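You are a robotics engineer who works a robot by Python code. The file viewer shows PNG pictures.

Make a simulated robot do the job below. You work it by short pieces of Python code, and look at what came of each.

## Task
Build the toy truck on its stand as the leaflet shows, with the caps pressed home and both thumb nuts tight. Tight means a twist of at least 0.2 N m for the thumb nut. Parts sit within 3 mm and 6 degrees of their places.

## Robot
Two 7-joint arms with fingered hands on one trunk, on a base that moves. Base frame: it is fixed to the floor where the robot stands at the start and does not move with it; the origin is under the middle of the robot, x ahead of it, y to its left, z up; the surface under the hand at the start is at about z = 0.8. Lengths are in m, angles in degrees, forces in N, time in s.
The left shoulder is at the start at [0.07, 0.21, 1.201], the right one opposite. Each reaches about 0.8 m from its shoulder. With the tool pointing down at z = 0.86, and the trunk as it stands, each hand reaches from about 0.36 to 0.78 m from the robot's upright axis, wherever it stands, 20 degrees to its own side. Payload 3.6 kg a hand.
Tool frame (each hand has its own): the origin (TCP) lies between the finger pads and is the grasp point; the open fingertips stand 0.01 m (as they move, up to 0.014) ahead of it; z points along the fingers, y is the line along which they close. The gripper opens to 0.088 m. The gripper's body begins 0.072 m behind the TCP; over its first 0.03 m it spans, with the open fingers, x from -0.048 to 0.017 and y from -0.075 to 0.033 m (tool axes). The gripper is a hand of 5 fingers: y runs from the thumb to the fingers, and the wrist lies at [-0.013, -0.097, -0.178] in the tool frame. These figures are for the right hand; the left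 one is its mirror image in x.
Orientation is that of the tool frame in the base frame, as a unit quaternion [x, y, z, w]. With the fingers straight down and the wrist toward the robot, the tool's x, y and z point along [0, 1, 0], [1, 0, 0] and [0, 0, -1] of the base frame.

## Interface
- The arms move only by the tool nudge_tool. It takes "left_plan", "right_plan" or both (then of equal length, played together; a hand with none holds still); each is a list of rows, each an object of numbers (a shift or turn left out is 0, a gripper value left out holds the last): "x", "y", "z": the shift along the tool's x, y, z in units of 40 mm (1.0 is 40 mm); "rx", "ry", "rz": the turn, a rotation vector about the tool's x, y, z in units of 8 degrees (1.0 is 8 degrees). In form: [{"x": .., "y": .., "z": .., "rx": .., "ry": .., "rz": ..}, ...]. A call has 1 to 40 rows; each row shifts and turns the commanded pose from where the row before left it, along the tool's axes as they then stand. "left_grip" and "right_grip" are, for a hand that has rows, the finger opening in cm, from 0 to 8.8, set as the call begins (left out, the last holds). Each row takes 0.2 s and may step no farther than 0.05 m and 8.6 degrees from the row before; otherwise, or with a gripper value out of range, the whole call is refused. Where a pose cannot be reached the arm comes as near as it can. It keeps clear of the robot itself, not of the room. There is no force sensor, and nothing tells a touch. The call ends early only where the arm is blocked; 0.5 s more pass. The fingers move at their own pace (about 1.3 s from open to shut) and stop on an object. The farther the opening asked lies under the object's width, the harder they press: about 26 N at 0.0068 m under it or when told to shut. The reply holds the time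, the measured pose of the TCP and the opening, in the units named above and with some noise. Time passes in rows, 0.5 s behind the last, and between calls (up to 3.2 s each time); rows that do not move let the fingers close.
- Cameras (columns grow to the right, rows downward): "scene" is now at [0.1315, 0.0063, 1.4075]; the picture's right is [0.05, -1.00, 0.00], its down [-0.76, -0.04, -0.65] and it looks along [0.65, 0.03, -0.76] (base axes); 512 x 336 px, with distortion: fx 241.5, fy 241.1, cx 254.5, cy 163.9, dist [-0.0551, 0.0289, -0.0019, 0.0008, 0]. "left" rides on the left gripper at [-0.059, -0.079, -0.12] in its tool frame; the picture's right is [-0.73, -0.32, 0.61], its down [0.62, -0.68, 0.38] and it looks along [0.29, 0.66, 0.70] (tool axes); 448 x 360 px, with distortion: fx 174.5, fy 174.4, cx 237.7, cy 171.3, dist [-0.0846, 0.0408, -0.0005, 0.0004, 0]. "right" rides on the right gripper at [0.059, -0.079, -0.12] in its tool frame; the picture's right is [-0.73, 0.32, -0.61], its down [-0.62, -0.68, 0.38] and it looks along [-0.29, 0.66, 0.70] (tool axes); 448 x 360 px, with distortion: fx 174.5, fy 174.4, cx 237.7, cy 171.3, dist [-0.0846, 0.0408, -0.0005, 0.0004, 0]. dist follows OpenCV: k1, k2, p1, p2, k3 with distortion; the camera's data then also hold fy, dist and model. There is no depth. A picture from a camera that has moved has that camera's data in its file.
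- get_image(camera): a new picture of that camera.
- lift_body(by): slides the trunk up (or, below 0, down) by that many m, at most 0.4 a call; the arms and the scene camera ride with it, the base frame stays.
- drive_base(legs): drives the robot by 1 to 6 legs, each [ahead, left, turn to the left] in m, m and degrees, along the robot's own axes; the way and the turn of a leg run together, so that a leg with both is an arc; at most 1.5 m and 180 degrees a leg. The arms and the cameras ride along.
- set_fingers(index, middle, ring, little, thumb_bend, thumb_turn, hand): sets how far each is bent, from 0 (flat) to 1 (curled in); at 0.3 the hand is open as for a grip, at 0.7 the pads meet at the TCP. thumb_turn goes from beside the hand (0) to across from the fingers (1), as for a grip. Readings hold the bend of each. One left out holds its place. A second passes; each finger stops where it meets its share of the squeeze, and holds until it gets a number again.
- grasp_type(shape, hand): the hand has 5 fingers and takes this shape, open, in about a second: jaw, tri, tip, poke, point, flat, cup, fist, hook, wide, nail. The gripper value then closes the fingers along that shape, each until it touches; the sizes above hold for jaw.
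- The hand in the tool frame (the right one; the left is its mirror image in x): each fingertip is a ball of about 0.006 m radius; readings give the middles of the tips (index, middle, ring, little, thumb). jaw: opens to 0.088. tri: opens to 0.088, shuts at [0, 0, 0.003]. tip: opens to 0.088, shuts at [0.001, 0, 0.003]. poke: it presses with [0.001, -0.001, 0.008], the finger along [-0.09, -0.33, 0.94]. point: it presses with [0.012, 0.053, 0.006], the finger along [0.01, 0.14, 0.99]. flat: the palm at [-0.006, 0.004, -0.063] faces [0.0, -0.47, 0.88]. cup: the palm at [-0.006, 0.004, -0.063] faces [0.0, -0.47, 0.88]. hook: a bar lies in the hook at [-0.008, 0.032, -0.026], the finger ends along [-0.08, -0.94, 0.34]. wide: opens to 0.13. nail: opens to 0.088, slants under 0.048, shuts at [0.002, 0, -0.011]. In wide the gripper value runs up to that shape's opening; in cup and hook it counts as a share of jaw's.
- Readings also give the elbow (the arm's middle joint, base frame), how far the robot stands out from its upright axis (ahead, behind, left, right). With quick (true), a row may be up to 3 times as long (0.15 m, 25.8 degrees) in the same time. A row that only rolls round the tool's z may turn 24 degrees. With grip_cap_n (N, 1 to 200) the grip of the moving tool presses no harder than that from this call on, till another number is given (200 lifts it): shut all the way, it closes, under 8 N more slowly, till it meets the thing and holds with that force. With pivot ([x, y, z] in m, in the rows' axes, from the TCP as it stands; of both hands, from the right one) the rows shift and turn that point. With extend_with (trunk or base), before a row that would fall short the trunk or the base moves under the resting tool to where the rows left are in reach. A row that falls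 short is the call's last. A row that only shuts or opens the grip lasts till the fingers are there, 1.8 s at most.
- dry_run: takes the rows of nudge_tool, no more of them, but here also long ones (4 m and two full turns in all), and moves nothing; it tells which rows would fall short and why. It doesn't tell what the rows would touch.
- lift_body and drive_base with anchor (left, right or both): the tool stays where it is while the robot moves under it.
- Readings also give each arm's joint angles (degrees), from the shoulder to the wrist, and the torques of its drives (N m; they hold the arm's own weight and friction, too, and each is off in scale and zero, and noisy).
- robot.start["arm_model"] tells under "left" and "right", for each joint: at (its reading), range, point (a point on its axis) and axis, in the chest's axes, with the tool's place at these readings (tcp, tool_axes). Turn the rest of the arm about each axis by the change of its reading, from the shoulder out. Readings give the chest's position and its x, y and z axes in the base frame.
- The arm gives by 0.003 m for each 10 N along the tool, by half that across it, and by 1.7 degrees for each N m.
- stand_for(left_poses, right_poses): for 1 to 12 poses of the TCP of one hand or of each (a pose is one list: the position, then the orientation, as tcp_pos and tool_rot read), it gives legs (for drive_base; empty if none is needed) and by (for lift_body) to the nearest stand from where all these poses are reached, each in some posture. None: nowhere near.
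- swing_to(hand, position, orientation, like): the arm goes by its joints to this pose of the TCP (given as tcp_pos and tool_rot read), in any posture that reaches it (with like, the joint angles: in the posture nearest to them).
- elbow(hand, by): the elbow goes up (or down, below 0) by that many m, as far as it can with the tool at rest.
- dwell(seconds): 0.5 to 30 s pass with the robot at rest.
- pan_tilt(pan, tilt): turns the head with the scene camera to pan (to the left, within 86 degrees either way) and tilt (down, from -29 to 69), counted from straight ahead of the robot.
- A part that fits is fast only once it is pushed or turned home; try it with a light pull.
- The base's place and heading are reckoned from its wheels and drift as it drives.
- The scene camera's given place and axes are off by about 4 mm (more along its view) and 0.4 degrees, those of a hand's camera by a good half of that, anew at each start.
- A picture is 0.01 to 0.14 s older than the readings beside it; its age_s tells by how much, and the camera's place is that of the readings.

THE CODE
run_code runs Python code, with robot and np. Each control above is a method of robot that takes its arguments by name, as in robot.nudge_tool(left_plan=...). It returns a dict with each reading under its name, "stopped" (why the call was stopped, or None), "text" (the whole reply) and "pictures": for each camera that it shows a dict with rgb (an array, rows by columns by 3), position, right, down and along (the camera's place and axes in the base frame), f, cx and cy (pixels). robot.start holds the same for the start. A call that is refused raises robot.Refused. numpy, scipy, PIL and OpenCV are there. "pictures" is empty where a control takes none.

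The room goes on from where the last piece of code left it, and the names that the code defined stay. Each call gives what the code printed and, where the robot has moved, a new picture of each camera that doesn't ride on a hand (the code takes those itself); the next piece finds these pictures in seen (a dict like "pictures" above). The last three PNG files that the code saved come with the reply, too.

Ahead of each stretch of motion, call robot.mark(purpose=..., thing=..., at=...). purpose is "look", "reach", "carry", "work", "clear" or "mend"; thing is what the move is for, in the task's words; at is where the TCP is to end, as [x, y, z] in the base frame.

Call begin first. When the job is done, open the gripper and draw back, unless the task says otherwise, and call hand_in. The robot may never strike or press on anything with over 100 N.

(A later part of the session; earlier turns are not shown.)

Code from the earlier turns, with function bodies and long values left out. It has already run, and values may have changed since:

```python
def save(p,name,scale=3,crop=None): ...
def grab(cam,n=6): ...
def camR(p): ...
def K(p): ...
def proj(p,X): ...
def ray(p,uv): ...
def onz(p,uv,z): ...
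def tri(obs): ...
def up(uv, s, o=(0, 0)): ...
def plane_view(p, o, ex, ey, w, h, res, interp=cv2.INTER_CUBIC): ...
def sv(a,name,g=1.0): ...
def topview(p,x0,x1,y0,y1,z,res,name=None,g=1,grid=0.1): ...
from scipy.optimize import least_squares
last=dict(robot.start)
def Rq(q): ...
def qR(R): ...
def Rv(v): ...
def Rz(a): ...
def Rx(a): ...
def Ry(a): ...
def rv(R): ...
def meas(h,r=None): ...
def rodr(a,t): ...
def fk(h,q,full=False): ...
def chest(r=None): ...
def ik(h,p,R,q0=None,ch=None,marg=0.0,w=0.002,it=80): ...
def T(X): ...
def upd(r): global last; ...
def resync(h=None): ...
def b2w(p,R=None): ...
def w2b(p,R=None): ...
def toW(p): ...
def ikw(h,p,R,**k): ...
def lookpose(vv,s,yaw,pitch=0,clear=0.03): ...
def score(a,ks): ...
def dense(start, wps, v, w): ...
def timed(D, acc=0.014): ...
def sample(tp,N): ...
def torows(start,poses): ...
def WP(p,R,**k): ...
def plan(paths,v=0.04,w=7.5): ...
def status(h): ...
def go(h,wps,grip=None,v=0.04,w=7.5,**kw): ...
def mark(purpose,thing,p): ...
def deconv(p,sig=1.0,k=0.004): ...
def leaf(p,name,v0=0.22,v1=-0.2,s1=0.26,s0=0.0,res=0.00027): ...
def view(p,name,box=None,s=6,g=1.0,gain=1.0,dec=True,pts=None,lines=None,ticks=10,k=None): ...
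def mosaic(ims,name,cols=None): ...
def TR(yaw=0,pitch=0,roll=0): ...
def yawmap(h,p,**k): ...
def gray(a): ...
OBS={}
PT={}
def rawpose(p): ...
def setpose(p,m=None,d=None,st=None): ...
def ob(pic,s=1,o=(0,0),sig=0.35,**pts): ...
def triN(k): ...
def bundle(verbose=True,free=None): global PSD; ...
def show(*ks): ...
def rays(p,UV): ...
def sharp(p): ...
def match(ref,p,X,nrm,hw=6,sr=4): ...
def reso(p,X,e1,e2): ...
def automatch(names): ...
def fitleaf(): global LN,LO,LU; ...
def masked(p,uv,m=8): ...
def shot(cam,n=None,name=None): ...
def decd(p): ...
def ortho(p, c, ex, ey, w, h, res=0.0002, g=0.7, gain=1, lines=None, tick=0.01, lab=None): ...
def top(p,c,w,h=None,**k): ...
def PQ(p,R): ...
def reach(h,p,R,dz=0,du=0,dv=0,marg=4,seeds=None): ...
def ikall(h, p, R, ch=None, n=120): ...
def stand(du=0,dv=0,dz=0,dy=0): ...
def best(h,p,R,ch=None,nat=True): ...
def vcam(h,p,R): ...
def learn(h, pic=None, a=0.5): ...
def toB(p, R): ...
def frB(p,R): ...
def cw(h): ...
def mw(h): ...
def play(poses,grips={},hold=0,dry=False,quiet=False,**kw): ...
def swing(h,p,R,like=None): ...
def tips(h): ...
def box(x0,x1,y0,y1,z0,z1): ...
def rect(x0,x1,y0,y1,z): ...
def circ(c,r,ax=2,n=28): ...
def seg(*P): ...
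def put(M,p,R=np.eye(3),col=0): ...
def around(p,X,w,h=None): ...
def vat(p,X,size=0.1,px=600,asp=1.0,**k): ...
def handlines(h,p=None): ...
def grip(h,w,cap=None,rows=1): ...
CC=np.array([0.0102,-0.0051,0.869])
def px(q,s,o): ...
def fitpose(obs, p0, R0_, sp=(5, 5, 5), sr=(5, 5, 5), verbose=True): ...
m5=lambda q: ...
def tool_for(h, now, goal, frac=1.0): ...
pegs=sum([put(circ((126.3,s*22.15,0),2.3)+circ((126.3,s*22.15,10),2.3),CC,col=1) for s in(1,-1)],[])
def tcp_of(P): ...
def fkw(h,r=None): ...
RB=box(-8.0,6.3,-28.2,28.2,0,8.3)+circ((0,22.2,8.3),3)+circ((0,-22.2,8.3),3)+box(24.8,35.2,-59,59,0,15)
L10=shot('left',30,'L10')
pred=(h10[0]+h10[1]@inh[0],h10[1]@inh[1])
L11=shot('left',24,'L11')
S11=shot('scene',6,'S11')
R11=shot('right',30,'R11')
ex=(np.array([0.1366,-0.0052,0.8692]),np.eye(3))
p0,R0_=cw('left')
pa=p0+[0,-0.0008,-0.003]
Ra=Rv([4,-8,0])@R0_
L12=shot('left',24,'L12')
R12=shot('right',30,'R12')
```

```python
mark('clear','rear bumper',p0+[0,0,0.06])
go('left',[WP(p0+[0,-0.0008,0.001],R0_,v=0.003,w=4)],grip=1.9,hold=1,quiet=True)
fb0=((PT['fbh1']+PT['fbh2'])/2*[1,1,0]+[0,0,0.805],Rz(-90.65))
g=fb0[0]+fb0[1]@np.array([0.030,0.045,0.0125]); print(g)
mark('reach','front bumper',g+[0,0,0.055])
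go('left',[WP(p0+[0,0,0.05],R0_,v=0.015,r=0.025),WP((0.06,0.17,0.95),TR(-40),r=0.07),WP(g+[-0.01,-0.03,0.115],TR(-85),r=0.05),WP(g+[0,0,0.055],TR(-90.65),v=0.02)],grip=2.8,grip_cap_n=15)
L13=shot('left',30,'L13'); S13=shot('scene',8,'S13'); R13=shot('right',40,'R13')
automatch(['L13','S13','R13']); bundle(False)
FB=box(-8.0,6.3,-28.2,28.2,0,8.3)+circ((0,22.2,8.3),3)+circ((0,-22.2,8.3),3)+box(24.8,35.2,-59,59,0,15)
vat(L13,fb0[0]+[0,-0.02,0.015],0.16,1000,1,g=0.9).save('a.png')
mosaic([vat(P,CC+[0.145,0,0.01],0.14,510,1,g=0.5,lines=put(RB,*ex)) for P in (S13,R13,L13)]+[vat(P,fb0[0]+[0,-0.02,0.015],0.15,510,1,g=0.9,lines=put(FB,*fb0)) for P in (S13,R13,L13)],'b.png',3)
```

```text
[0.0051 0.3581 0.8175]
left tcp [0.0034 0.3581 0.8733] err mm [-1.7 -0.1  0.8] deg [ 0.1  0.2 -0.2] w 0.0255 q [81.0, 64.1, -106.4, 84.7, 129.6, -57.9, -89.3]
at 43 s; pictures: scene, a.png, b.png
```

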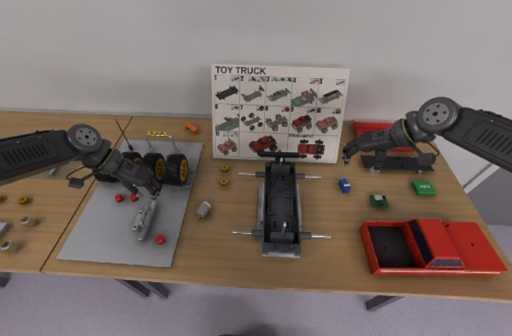

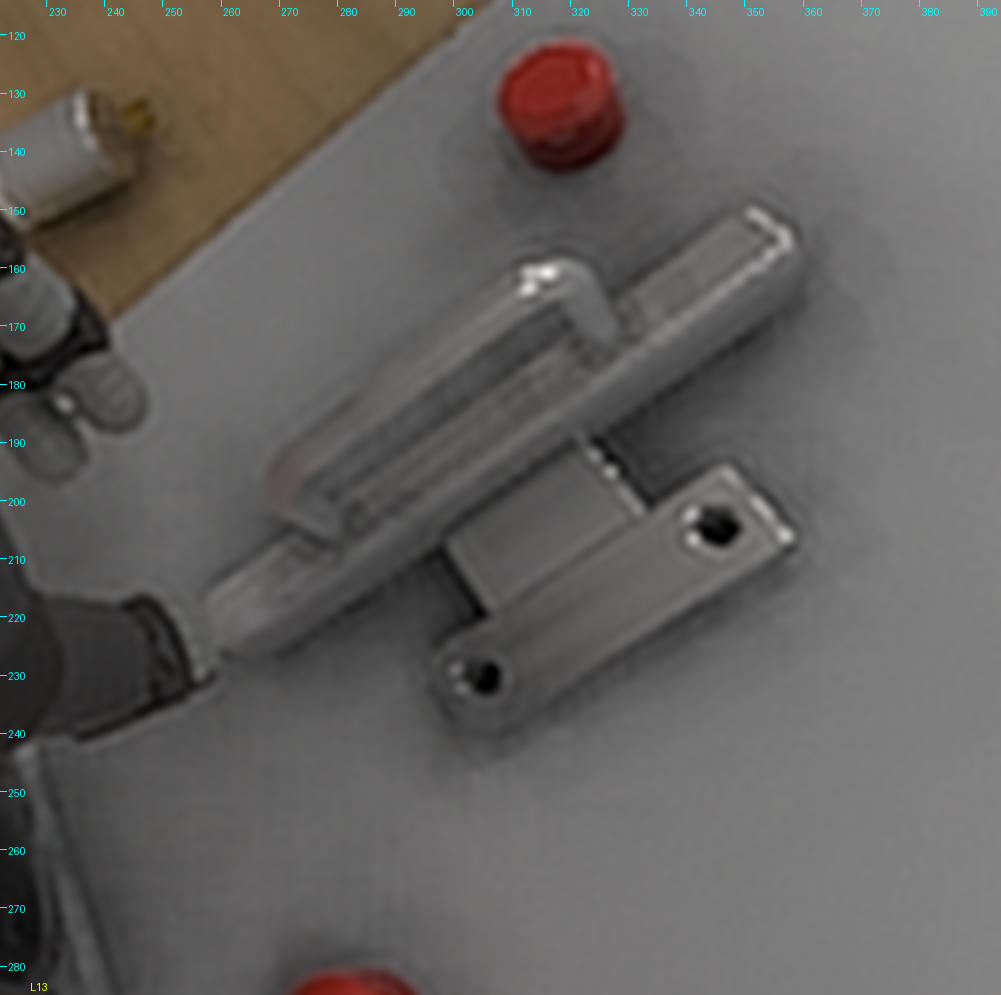

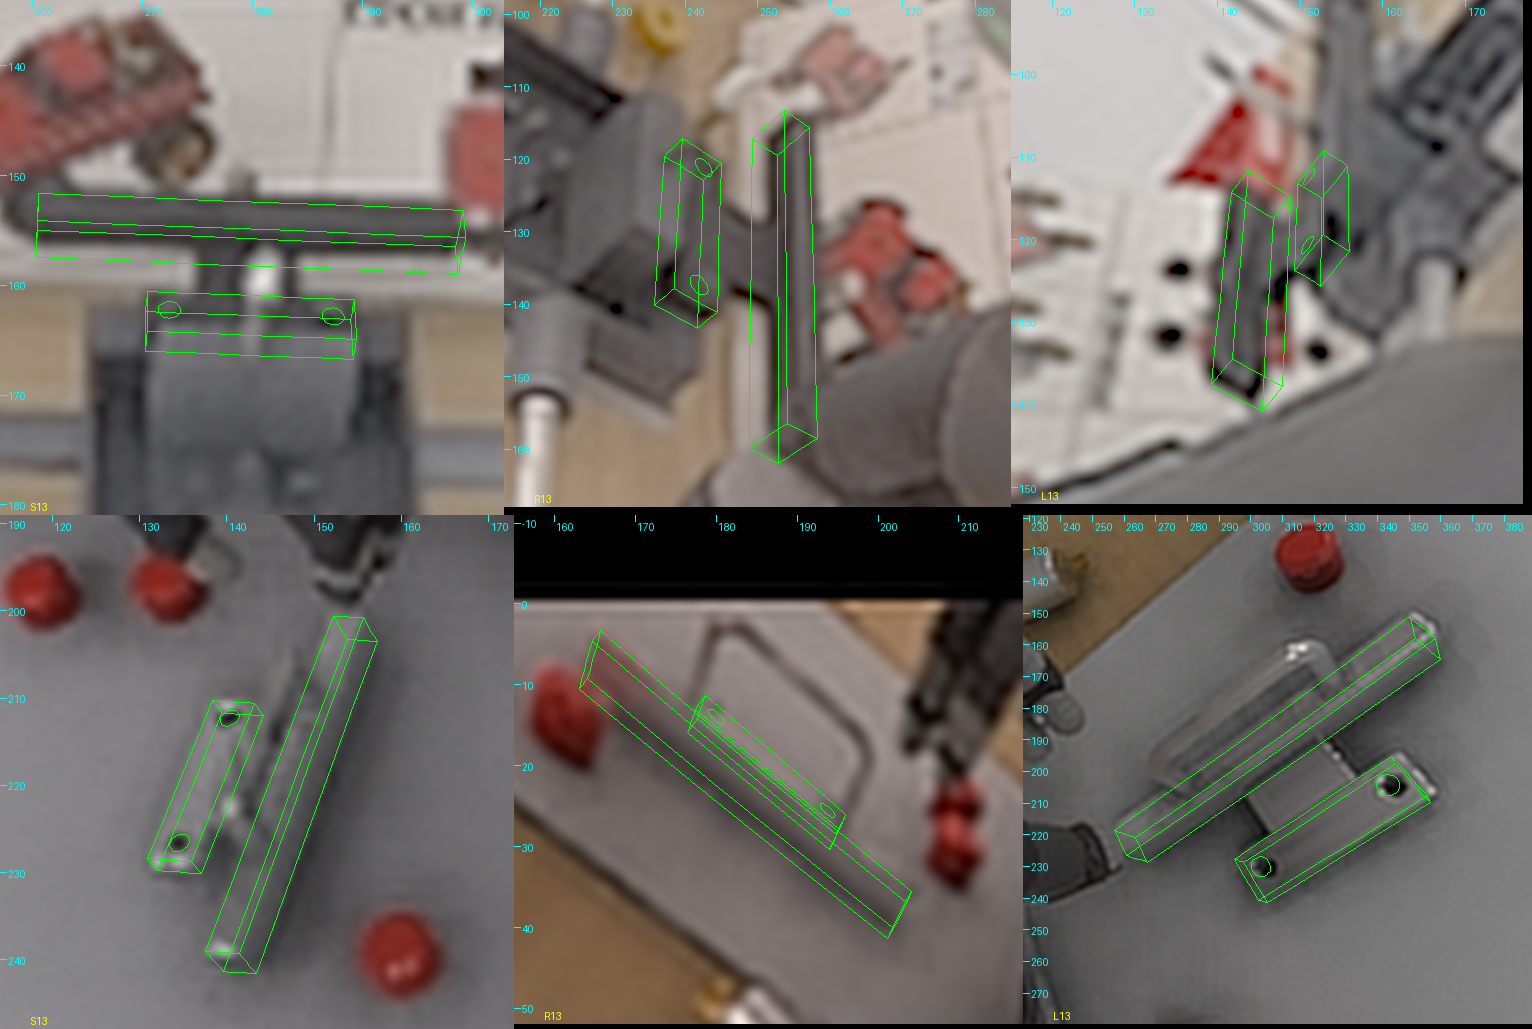

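```python
g=fb0[0]+fb0[1]@np.array([0.0303,0.0435,0.0125])
mark('reach','front bumper',g)
go('left',[WP(g+[0,0,0.015],TR(-90.65),v=0.014),WP(g,TR(-90.65),v=0.007)],quiet=True)
grip('left',0,22)
L14=shot('left',24,'L14')
view(L14,'a.png',(205,105,365,255),6,g=0.9,lines=put(FB,*fb0))
pre=np.array([-0.1161-0.0303,-0.0047-0.0435,0.8815+0.018])
p0,R0_=cw('left')
path=[WP(p0+[0,0,0.04],R0_,v=0.015,r=0.02),WP((-0.05,0.27,0.92),TR(-110),r=0.06),WP((-0.18,0.08,0.95),TR(-160),r=0.06),WP(pre+[-0.02,0,0.04],TR(-179),r=0.025,v=0.03),WP(pre,TR(-180),v=0.012)]
r=go('left',path,dry=True)
P_=plan({'left':path})['left']
print([ (np.round(p*1000).astype(int).tolist(),np.round((p+R@[-0.103,0,0])*1000).astype(int).tolist()) for p,R in P_[8:]])
```

```text
left tcp [0.0025 0.3574 0.8178] err mm [-1.1 -0.5  0.3] deg [ 0.1  0.2 -0.3] w 0.0054 q [73.5, 60.7, -104.7, 79.1, 130.8, -54.8, -94.6]
tri 0.0054 bend [0.67, 0.66, 0.99, 1.0, 0.67, 1.0] tips [[-7.6, 9.2, 3.0], [4.3, 10.6, 2.3], [20.6, -5.9, -51.4], [30.4, -6.2, -57.4], [-0.3, -9.4, 2.3]]
21 rows: every row is in reach
[([-105, 189, 933], [-183, 257, 933]), ([-124, 161, 937], [-193, 239, 937]), ([-144, 133, 942], [-201, 218, 942]), ([-161, 103, 945], [-207, 195, 945]), ([-171, 72, 947], [-206, 169, 947]), ([-175, 42, 947], [-201, 142, 947]), ([-173, 13, 944], [-191, 114, 944]), ([-170, -17, 942], [-180, 86, 942]), ([-166, -38, 938], [-170, 64, 938]), ([-161, -46, 929], [-163, 57, 929]), ([-156, -48, 919], [-157, 55, 919]), ([-151, -48, 908], [-151, 55, 908]), ([-146, -48, 900], [-146, 55, 900])]
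at 46 s; pictures: scene, a.png
```

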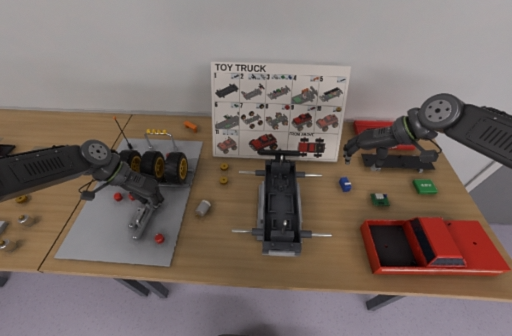

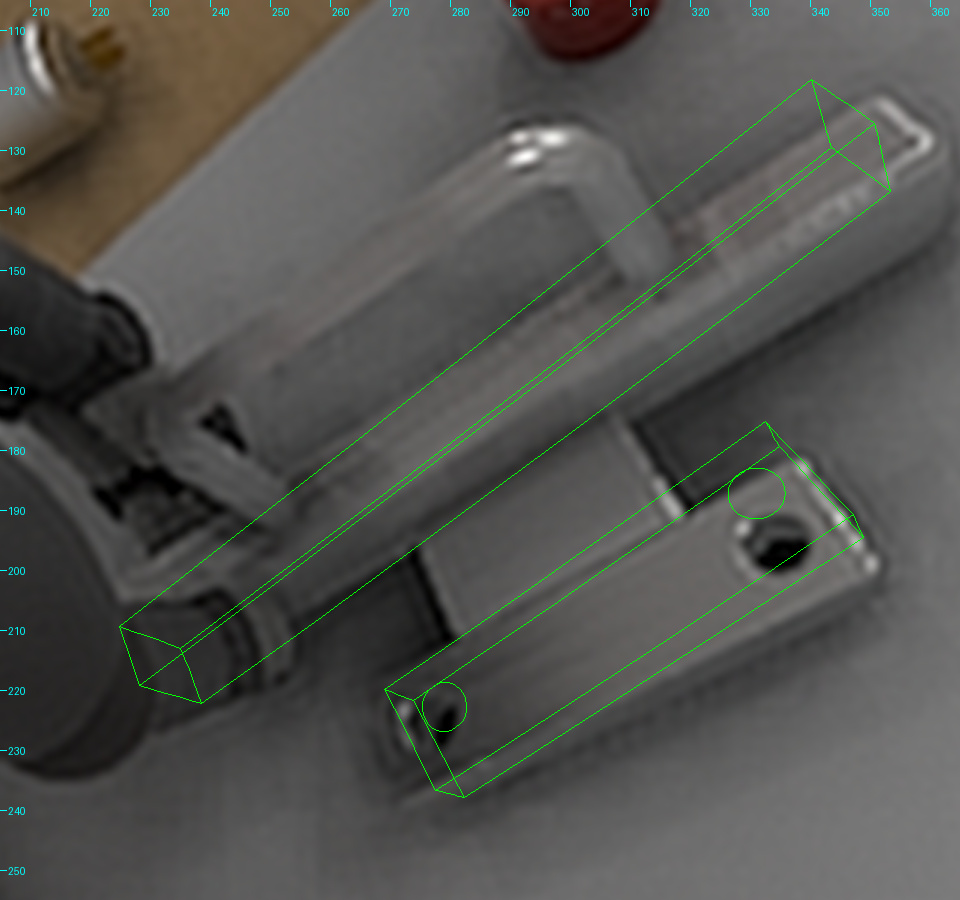

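```python
pre=np.array([-0.1161-0.0303,-0.0047-0.0435,0.8815+0.018])
path[-1]=WP(pre+[-0.002,0.001,0],TR(-176),v=0.012); path[-2]['R']=TR(-175)
mark('carry','front bumper',pre)
go('left',path); tips('left')
L15=shot('left',40,'L15'); S15=shot('scene',8,'S15'); R15=shot('right',40,'R15')
automatch(['L15','S15','R15']); bundle(['S15','R15'])
view(L15,'a.png',s=3,g=0.7,ticks=20)
X=CC+[-0.13,0,0.015]
mosaic([vat(P,X,0.12,760,0.9,g=0.7) for P in (S15,R15)],'b.png',2)
```

```text
left tcp [-0.1477 -0.0476  0.8988] err mm [ 0.7 -0.4 -0.7] deg [ 0.1 -0.1 -0.2] w 0.0057 q [85.0, -1.6, -106.7, 84.5, 124.5, -75.5, -98.9]
tri 0.0057 bend [0.67, 0.66, 1.0, 1.0, 0.67, 1.0] tips [[-7.6, 9.2, 3.0], [6.2, 9.8, 3.3], [20.9, -4.3, -55.2], [30.9, -4.0, -60.2], [0.6, -8.8, 2.7]]
scene [ 5.97 -2.37 -4.32  0.11  0.17 -0.33] +- [1.02 1.36 1.17 0.09 0.07 0.05]
left [ 1.09  0.46  2.08 -0.24 -0.02 -0.23] +- [0.77 0.58 0.95 0.05 0.04 0.05]
right [ 0.03 -0.78 -2.62  0.06  0.22  0.48] +- [0.7  0.61 1.02 0.05 0.05 0.05]
{0: array([-0.04, -2.3 , -0.38]), 2: array([-0.47,  0.27,  0.01])}
S15 33 med 0.05 [ 0.01 -0.06  0.05 -0.   -0.   -0.  ] []
R15 22 med 0.08 [ 0.15  0.32 -0.03  0.08  0.01 -0.02] []
at 51 s; pictures: scene, a.png, b.png
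```

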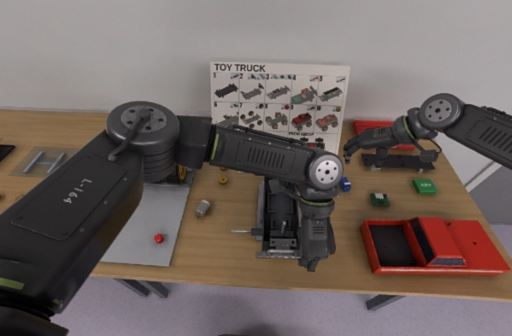

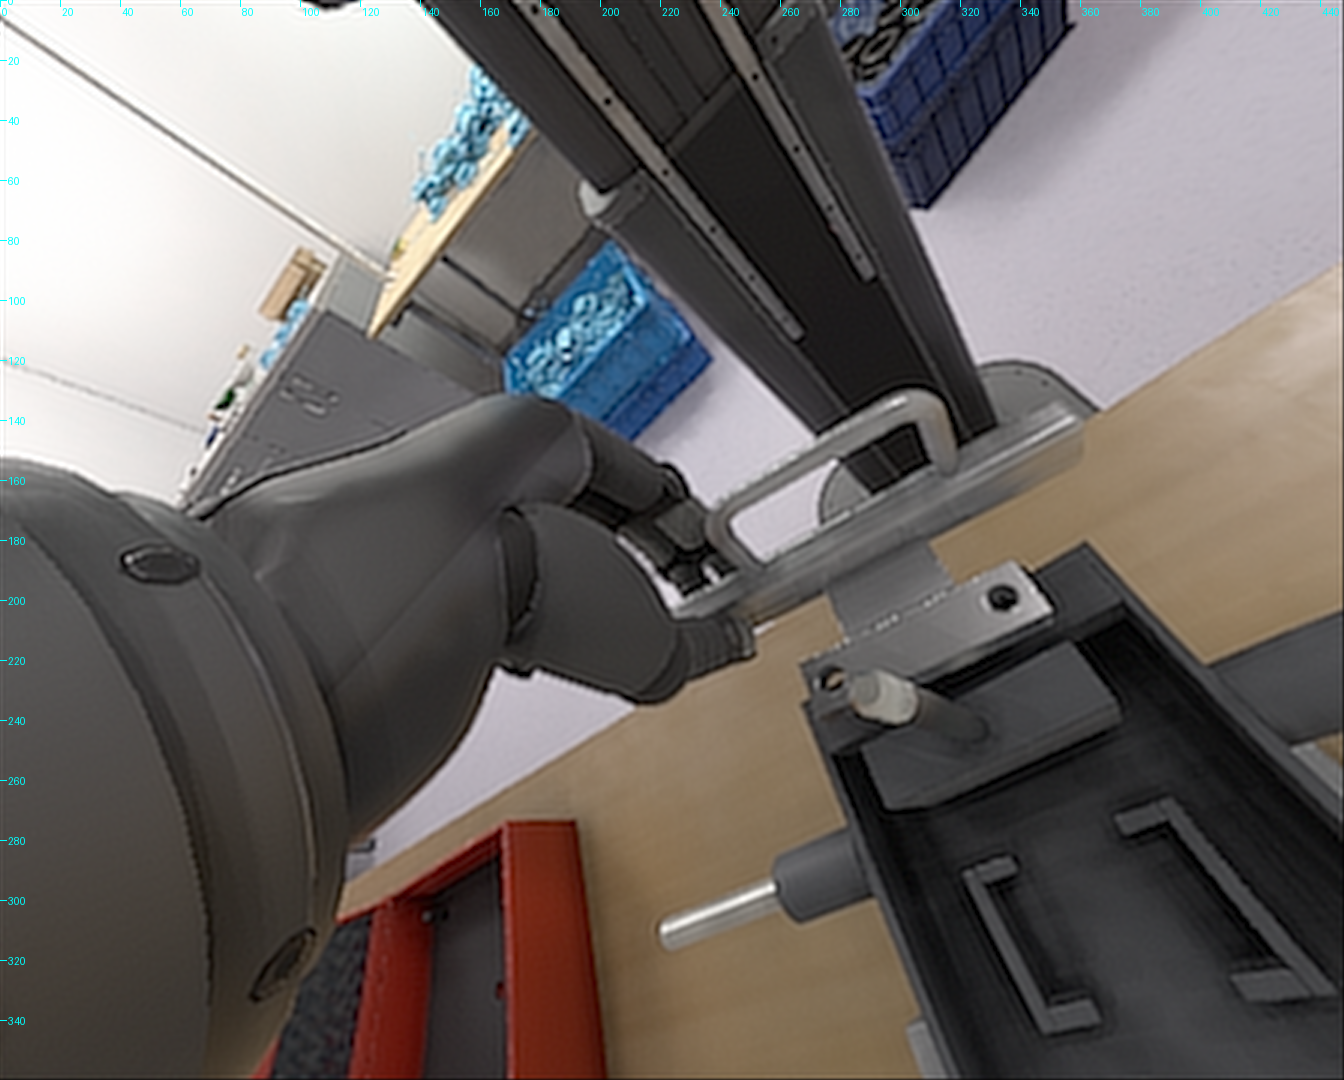

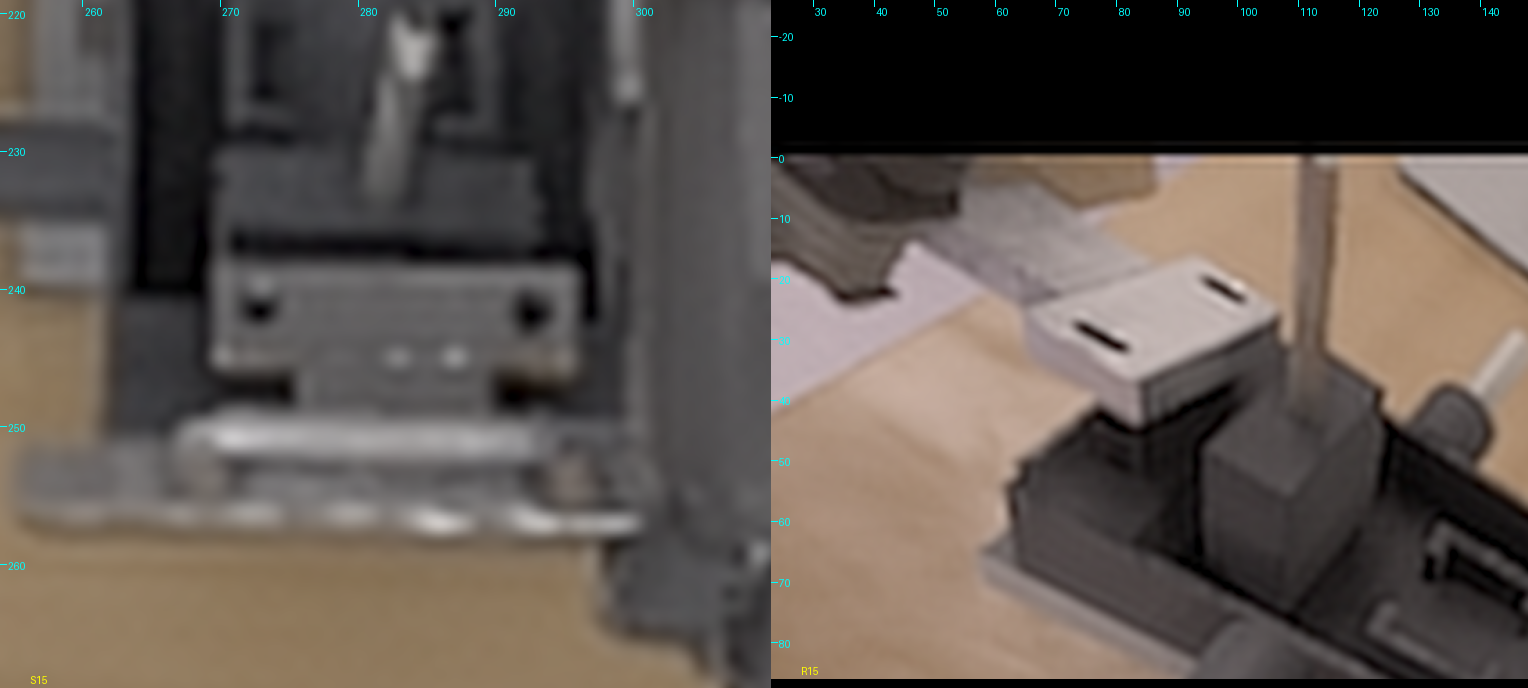

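```python
view(L15,'a.png',(255,170,385,280),10,g=0.6)
view(R15,'b.png',(55,10,130,80),14,g=0.6)
view(L15,'c.png',(290,240,448,360),7,g=0.5)
```

```text
at 51 s; pictures: a.png, b.png, c.png
```

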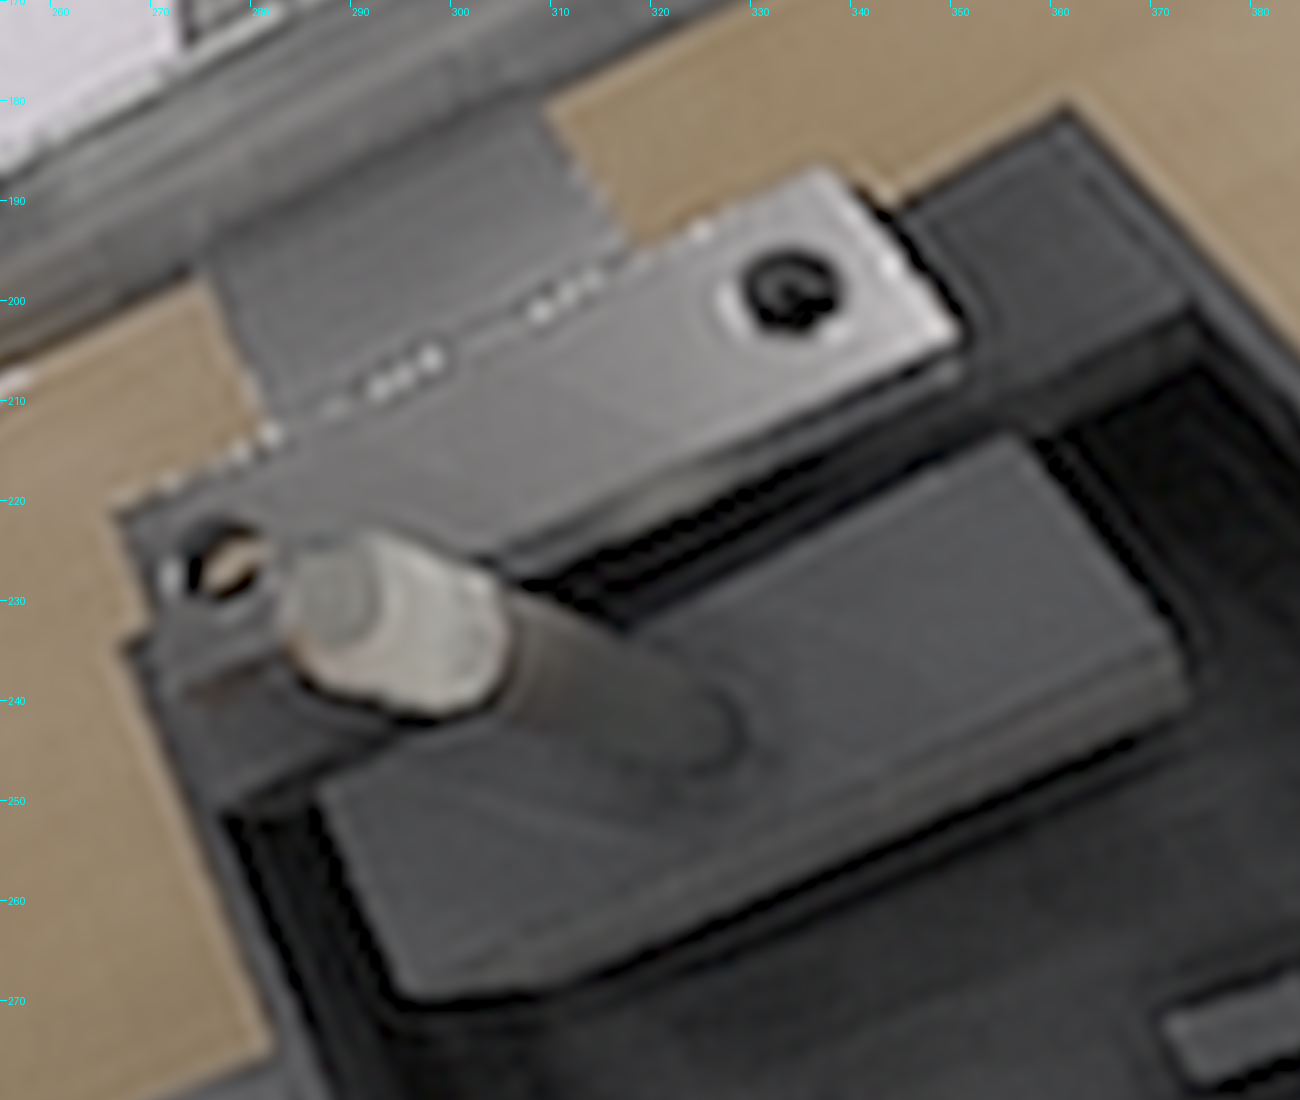

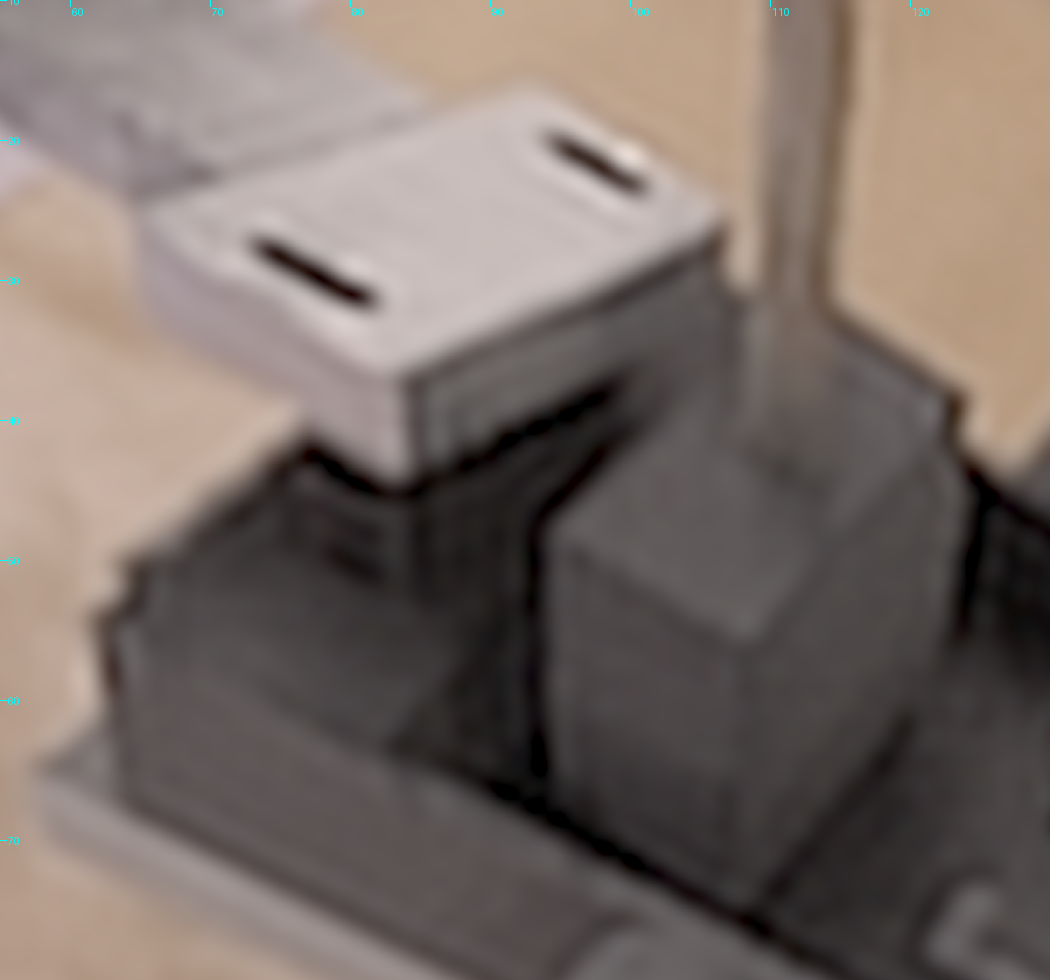

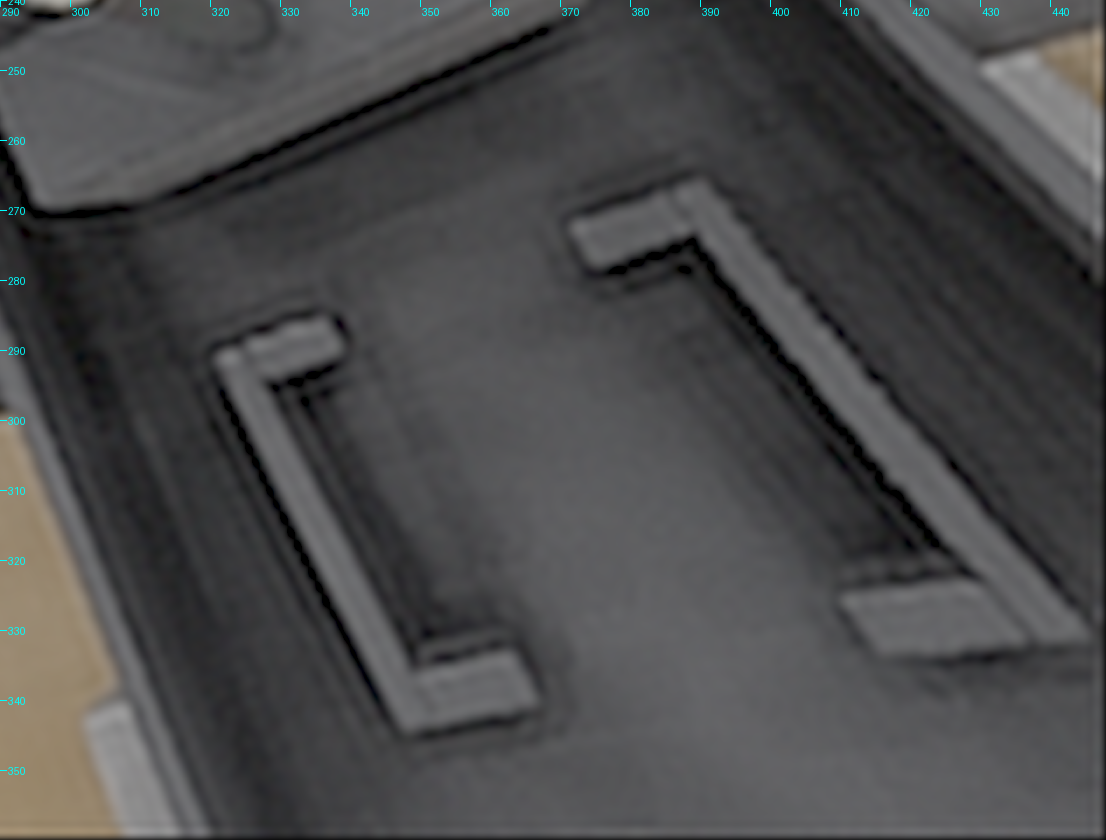

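```python
CH=[CC+[0,0,0.0003],np.eye(3)]; CH0=(CH[0].copy(),np.eye(3))
CM=dict(cFL=(-134.2,44.8,0),cFR=(-134.2,-44.8,0),cRL=(134.2,44.8,0),cRR=(134.2,-44.8,0),iFL=(-117,41.5,0),iFR=(-117,-41.5,0),iRL=(117,41.5,0),iRR=(117,-41.5,0),
 bFLn=(-111.3,26.3,19.3),bFRn=(-111.3,-26.3,19.3),bFLf=(-97.7,26.3,19.3),bFRf=(-97.7,-26.3,19.3),bRLf=(111.3,26.3,19.3),bRRf=(111.3,-26.3,19.3),bRLn=(97.7,26.3,19.3),bRRn=(97.7,-26.3,19.3),
 studF=(-104.7,0,80),studR=(104.7,0,53),aFL=(-91.8,120.3,-5.6),aFR=(-91.8,-120.3,-5.6),aRL=(91.8,120.3,-5.6),aRR=(91.8,-120.3,-5.6),fpL=(-126.3,22.2,9.8),fpR=(-126.3,-22.2,9.8),rpL=(126.3,22.2,9.8),rpR=(126.3,-22.2,9.8))
def cho(P,s,o,sig=0.5,**pts): return [(P,CM[k],px(q,s,o),sig) for k,q in pts.items()]
def pto(P,s,o,sig,*L): return [(P,m,px(q,s,o),sig) for m,q in L]
def nmatch(P): return sum(1 for k in OBS if P.get('name') in OBS[k])
def solve(chobs,pobs=(),part=None,sp=(5,5,5),sr=(5,5,5),chs=(1.5,1.5,0.3,0.1,0.1,0.6),keep=True):
    pics=[]
    for t in list(chobs)+list(pobs):
        if not any(t[0] is q for q in pics): pics.append(t[0])
    part=part or (np.zeros(3),np.eye(3))
    sg=np.concatenate([chs,sp,sr]+[([.2,.2,.2,.03,.03,.03] if nmatch(P)>8 else [.6,.6,.6,.08,.08,.08]) for P in pics])
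    def cams(x):
        out=[]
        for i,P in enumerate(pics):
            d=x[12+6*i:18+6*i]; q={k:P[k] for k in('f','fy','cx','cy','dist')}; M=Rv(d[3:])@camR(P); q['position']=P['position']+d[:3]/1000; q['right'],q['down'],q['along']=M.T; out.append(q)
        return out
    def f(x,raw=False):
        cs=cams(x); r=[]
        for obs,(p,R),d in ((chobs,CH,x[:6]),(pobs,part,x[6:12])):
            R=Rv(d[3:])@R; p=p+d[:3]/1000
            for P,m,uv,s in obs: r.append((proj(cs[[P is q for q in pics].index(True)],p+R@np.array(m,float)/1000)-uv)/(1 if raw else s))
        return r if raw else np.r_[np.concatenate(r),x/sg]
    r=least_squares(f,np.zeros(len(sg)),loss='soft_l1',f_scale=2.0); x=r.x; sd=np.sqrt(np.diag(np.linalg.inv(r.jac.T@r.jac)))
    ch=[CH[0]+x[:3]/1000,Rv(x[3:6])@CH[1]]; pp=(part[0]+x[6:9]/1000,Rv(x[9:12])@part[1])
    print('chassis',np.round(ch[0]*1000,1),np.round(rv(ch[1]),2),'sd',np.round(sd[:6],2))
    if len(pobs): print('part in chassis',np.round(ch[1].T@(pp[0]-ch[0])*1000,1),'turn from prior',np.round(x[9:12],1),'sd',np.round(sd[6:12],1))
    print(' res',[np.round(e,1).tolist() for e in f(x,True)])
    if keep:
        for P,q in zip(pics,cams(x)): P.update(q)
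        CH[:]=ch
    return pp
def inC(m,R=np.eye(3)): return CH[0]+CH[1]@np.array(m,float)/1000,CH[1]@R
o=(255,170); o2=(55,10)
chobs=cho(L15,10,o,cFL=(1068,98),cFR=(118,648),iFL=(1195,298),iFR=(222,812),bFLn=(1012,432),bFLf=(1172,632),bFRn=(318,790),bFRf=(398,998),studF=(333,593))+cho(R15,14,o2,cFR=(95,615),bFRn=(542,520),bFRf=(748,640),bFLf=(962,398),iFR=(385,745))+cho(S15,1,(0,0),bFLf=(269.5,229.65),bFRf=(292.9,230.4))+cho(L15,3,(0,0),aFR=(664,935),sig=1)
pobs=pto(L15,10,o,0.3,((0,-22.2,8.3),(792,293)),((0,22.2,8.3),(226,562)))+pto(L15,10,o,0.6,((7.3,-28.4,8.3),(822,163)),((-7.5,-28.4,8.3),(963,335)),((7.3,28.4,8.3),(110,512)))+pto(R15,14,o2,0.3,((0,22.2,8.3),(315,273)),((0,-22.2,8.3),(597,163)))+pto(R15,14,o2,0.6,((-7.5,28.4,8.3),(405,382)),((-7.5,-28.4,8.3),(728,218)),((7.3,28.4,8.3),(132,212)),((7.3,-28.4,8.3),(530,82)),((-7.5,28.4,0),(405,492)))+pto(S15,1,(0,0),0.3,((0,-22.2,8.3),(272.9,241.35)),((0,22.2,8.3),(292.7,241.6)))
fb1=solve(chobs,pobs,inC((-126.3,0,18),Rz(180)))
print(rv(fb1[1]@Rz(-180)),tcp_of(L15)[0]-cw('left')[0])
```

```text
chassis [  9.6  -4.  869.4] [-0.02  0.07  0.12] sd [0.28 0.48 0.26 0.09 0.09 0.17]
part in chassis [-126.1   -2.4   14.3] turn from prior [-8.  -1.5 -1.4] sd [0.4 0.4 0.4 0.5 1.9 0.3]
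 res [[-0.1, -0.1], [0.0, -0.3], [-0.1, 1.0], [0.2, 0.4], [0.3, -0.2], [0.3, 0.1], [-0.5, 0.3], [0.2, -0.8], [-0.1, -0.3], [-1.1, 0.6], [0.7, 0.2], [-0.5, -0.2], [0.7, -1.3], [-0.0, 0.8], [0.7, -0.1], [-0.0, 0.0], [0.7, 0.0], [0.4, -0.4], [-0.3, 0.2], [-0.2, -0.0], [-1.1, 0.5], [0.6, -0.1], [0.0, 0.4], [-0.0, 0.1], [-0.5, -0.3], [0.1, 0.0], [-0.1, -0.1], [-0.2, -0.1], [-0.3, -0.7], [-0.3, -0.3], [-0.2, -0.3]]
[-8.0346 -1.4935 -1.4015] [-0.0007 -0.0005  0.0001]
at 51 s; pictures: none, as the robot has not moved
```

```python
pa,Ra=tool_for('left',fb1,inC((-126.3,0,11.8),Rz(180)),1.0)
print(pa-cw('left')[0],best('left',pa,Ra))
go('left',[WP(pa,Ra,v=0.004,w=3)]); tips('left')
L16=shot('left',30,'L16'); S16=shot('scene',8,'S16'); R16=shot('right',30,'R16')
automatch(['S16','R16']); bundle(False)
def chlines():
    M=rect(-134.2,134.2,-44.8,44.8,0)+rect(-117,117,-41.5,41.5,0)+rect(-111.3,-97.7,-26.3,26.3,19.3)+rect(97.7,111.3,-26.3,26.3,19.3)
    return put(M,*CH,col=2)+put(sum([circ((a*126.3,b*22.2,9.8),2.5) for a in(1,-1) for b in(1,-1)],[]),*CH,col=1)
FB=box(-7.5,7.3,-28.4,28.4,0,8.3)+circ((0,22.2,8.3),3)+circ((0,-22.2,8.3),3)
ex=inC((-126.3,0,11.8),Rz(180))
mosaic([view(L16,None,(255,170,385,280),7,g=0.6,lines=chlines()+put(FB,*ex)),view(R16,None,(55,10,115,80),11,g=0.6,lines=chlines()+put(FB,*ex))],'a.png')
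view(S16,'b.png',(258,222,306,262),16,g=0.7,lines=chlines()+put(FB,*ex))
```

```text
[ 0.0012 -0.0003 -0.0075] (10, [98, -13, -127, 77, 150, -71, -109], [-0.11, 0.16, 1.22])
left tcp [-0.147  -0.0467  0.8916] err mm [ 0.1  0.7 -0.4] deg [0.1 0.2 0.1] w 0.0063 q [84.4, -6.7, -109.2, 76.7, 127.3, -80.9, -96.5]
tri 0.0063 bend [0.67, 0.67, 1.0, 1.0, 0.67, 1.0] tips [[-9.2, 9.0, 3.5], [7.1, 10.0, 2.7], [20.9, -4.3, -55.2], [30.9, -4.0, -60.2], [0.1, -9.3, 1.4]]
at 53 s; pictures: scene, a.png, b.png
```

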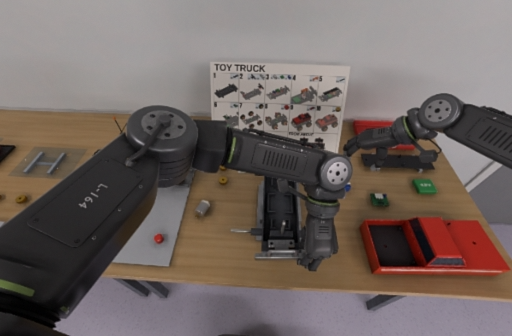

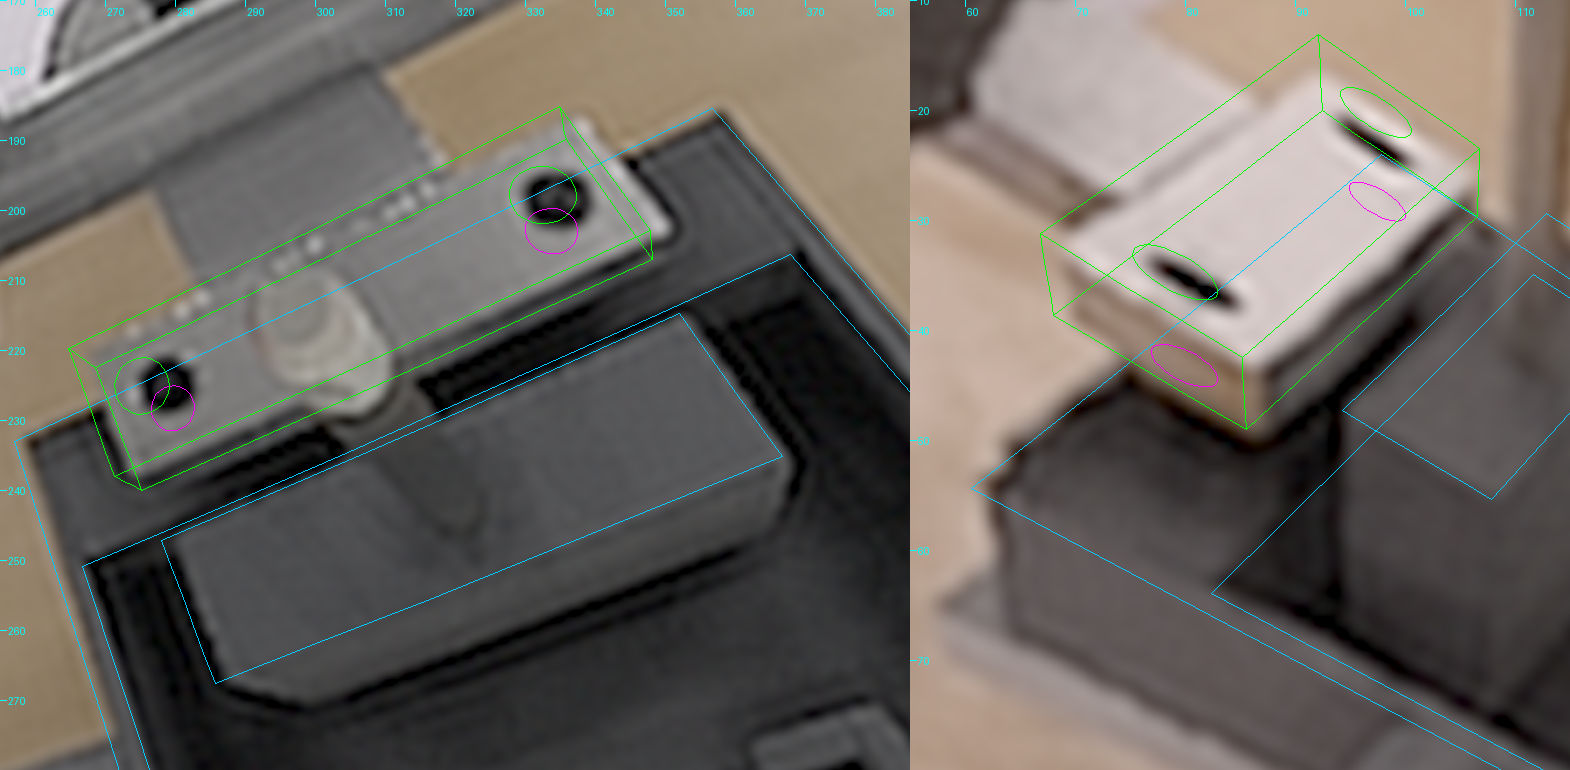

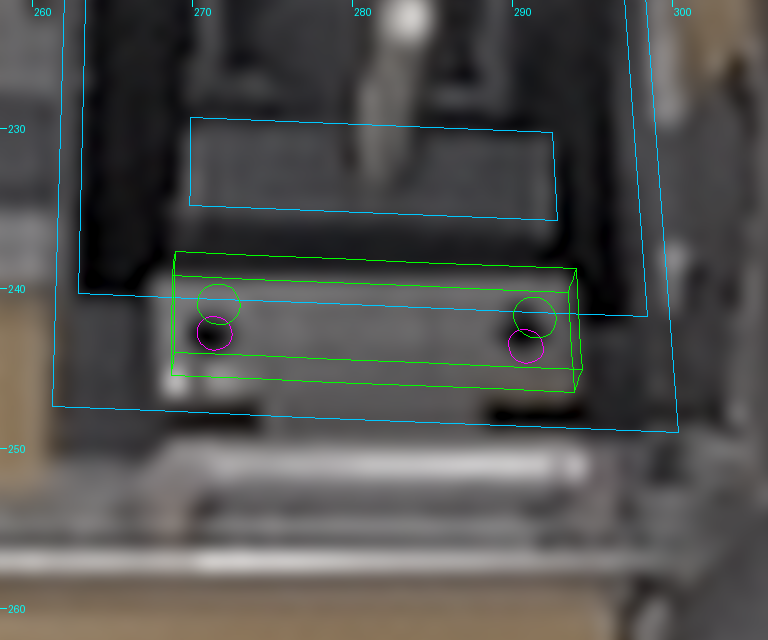

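```python
o=(255,170); o2=(55,10); o3=(258,222)
mosaic([view(L16,None,(250,175,380,280),7,g=0.5,gain=1.1),view(R16,None,(55,10,115,80),11,g=0.5)],'a.png')
chobs=cho(L16,7,o,cFL=(718,109),cFR=(22,440),iFL=(798,250),iFR=(90,565),bFLn=(690,314),bFLf=(790,458),bFRf=(222,685))+cho(R16,11,o2,cFR=(76,488),bFRn=(430,410),bFRf=(590,503))+cho(S16,16,o3,bFLf=(185,120),bFRf=(553,134))
pobs=pto(L16,7,o,0.3,((0,-22.2,8.3),(557,200)),((0,22.2,8.3),(168,383)))+pto(L16,7,o,0.6,((7.3,-28.4,8.3),(585,115)),((-7.5,-28.4,8.3),(673,228)))+pto(R16,11,o2,0.3,((0,22.2,8.3),(284,283)),((0,-22.2,8.3),(463,142)))+pto(R16,11,o2,0.6,((-7.5,28.4,8.3),(352,372)),((-7.5,-28.4,8.3),(570,183)),((7.3,28.4,8.3),(140,240)),((-7.5,28.4,0),(352,445)))+pto(S16,16,o3,0.3,((0,-22.2,8.3),(208,335)),((0,22.2,8.3),(521,333)))
fb2=solve(chobs,pobs,inC((-126.3,0,10),Rz(180)),chs=(.5,.5,.2,.1,.1,.2))
h15,h16=tcp_of(L15),tcp_of(L16); inh=(h15[1].T@(fb1[0]-h15[0]),h15[1].T@fb1[1]); print('rigid prediction',(h16[0]+h16[1]@inh[0]-CH[0])*1000,rv(h16[1]@inh[1]@Rz(-180)),h16[0]-cw('left')[0])
```

```text
chassis [  9.7  -3.7 869.4] [0.   0.07 0.1 ] sd [0.25 0.35 0.19 0.1  0.09 0.13]
part in chassis [-127.     0.9    8.2] turn from prior [-3.9  0.7  1.4] sd [0.4 0.3 0.4 0.6 2.3 0.3]
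 res [[0.2, -0.1], [-0.2, 0.2], [0.0, 0.7], [-0.2, 0.2], [-0.3, -0.0], [0.2, -0.1], [0.1, -0.2], [-0.7, -0.0], [0.7, 0.0], [-0.3, -0.4], [0.2, 0.0], [-0.1, 0.1], [0.6, -0.4], [-0.0, 0.1], [-1.4, -0.2], [-0.9, 0.5], [-0.3, 0.2], [0.2, 0.3], [-0.4, -0.5], [-0.4, -0.2], [0.8, 0.4], [-0.4, -0.6], [-0.2, -0.4], [-0.0, -0.4]]
rigid prediction [-125.5828    0.5753   11.6231] [-0.0536  0.2148  0.4465] [ 0.0006 -0.0001 -0.0004]
at 53 s; pictures: a.png
```

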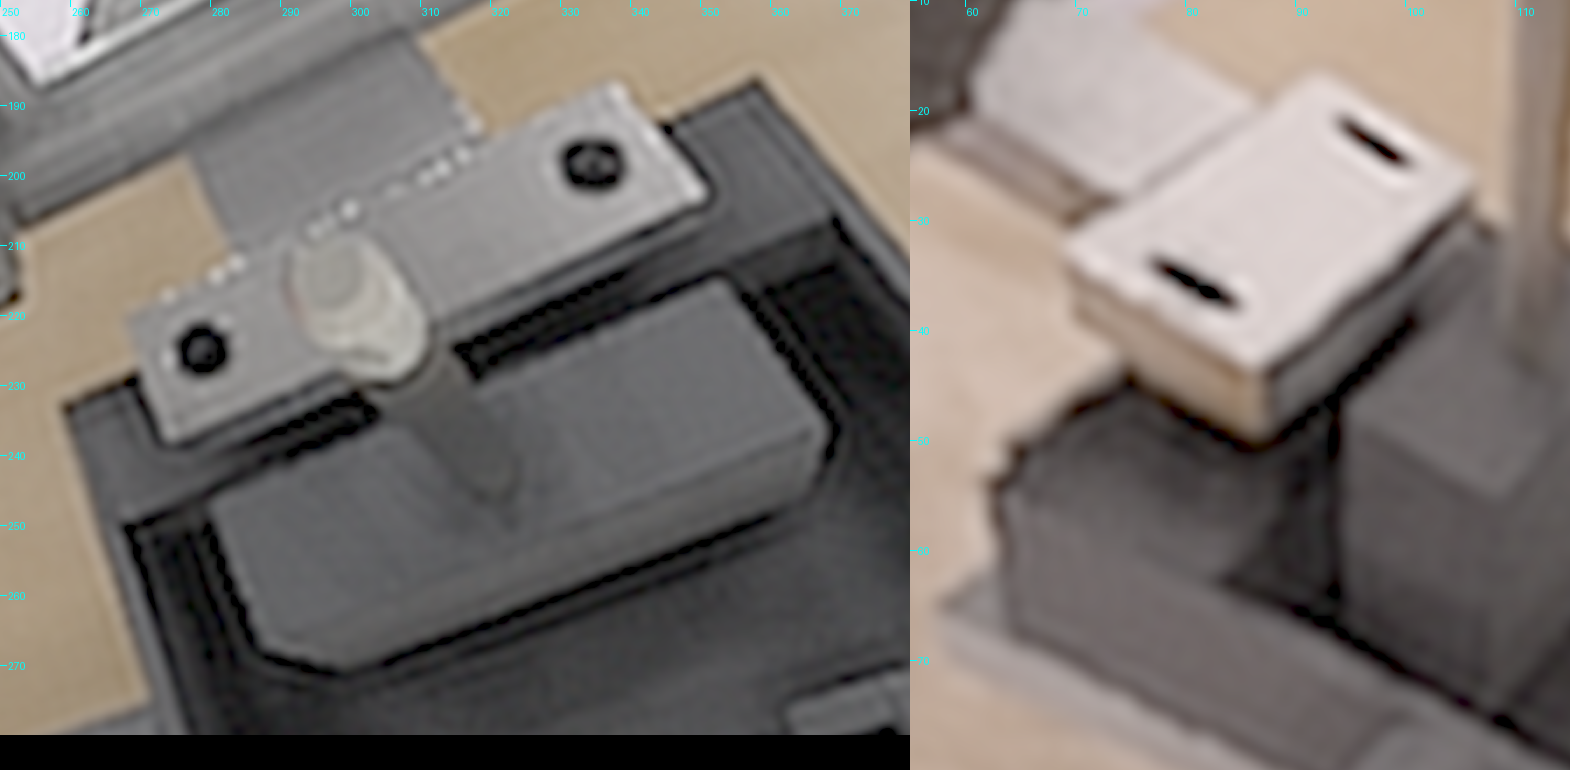

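```python
p0,R0_=cw('left')
c=fb2[0]; dR=Rz(-1.0); pa=c+dR@(p0-c)+[0.0007,-0.0009,-0.002]; Ra=dR@R0_
pb=pa+[0,0,-0.008]
go('left',[WP(pa,Ra,v=0.002,r=0),WP(pb,Rv([0,2,0])@Ra,v=0.0025)],grip=0,grip_cap_n=26)
L17=shot('left',24,'L17'); R17=shot('right',30,'R17'); automatch(['R17']); bundle(False)
ex=inC((-126.3,0,0),Rz(180)); print(last['left_joint torques'],L16['read']['left_joint torques'])
mosaic([view(L17,None,(245,165,375,270),7,g=0.6,lines=chlines()+put(FB,*ex)),view(R17,None,(55,10,115,80),11,g=0.6,lines=chlines()+put(FB,*ex))],'a.png')
```

```text
left tcp [-0.1456 -0.0483  0.8809] err mm [ 1.6 -0.5 -1.1] deg [ 0.3 -0.3 -0.2] w 0.0069 q [84.9, -8.7, -112.6, 73.7, 131.0, -80.7, -100.7]
[12.7, -0.78, 4.76, -0.37, 0.27, -0.03, 0.01] [12.77, -0.15, 4.83, -0.85, 0.29, -0.52, 0.04]
at 54 s; pictures: scene, a.png
```

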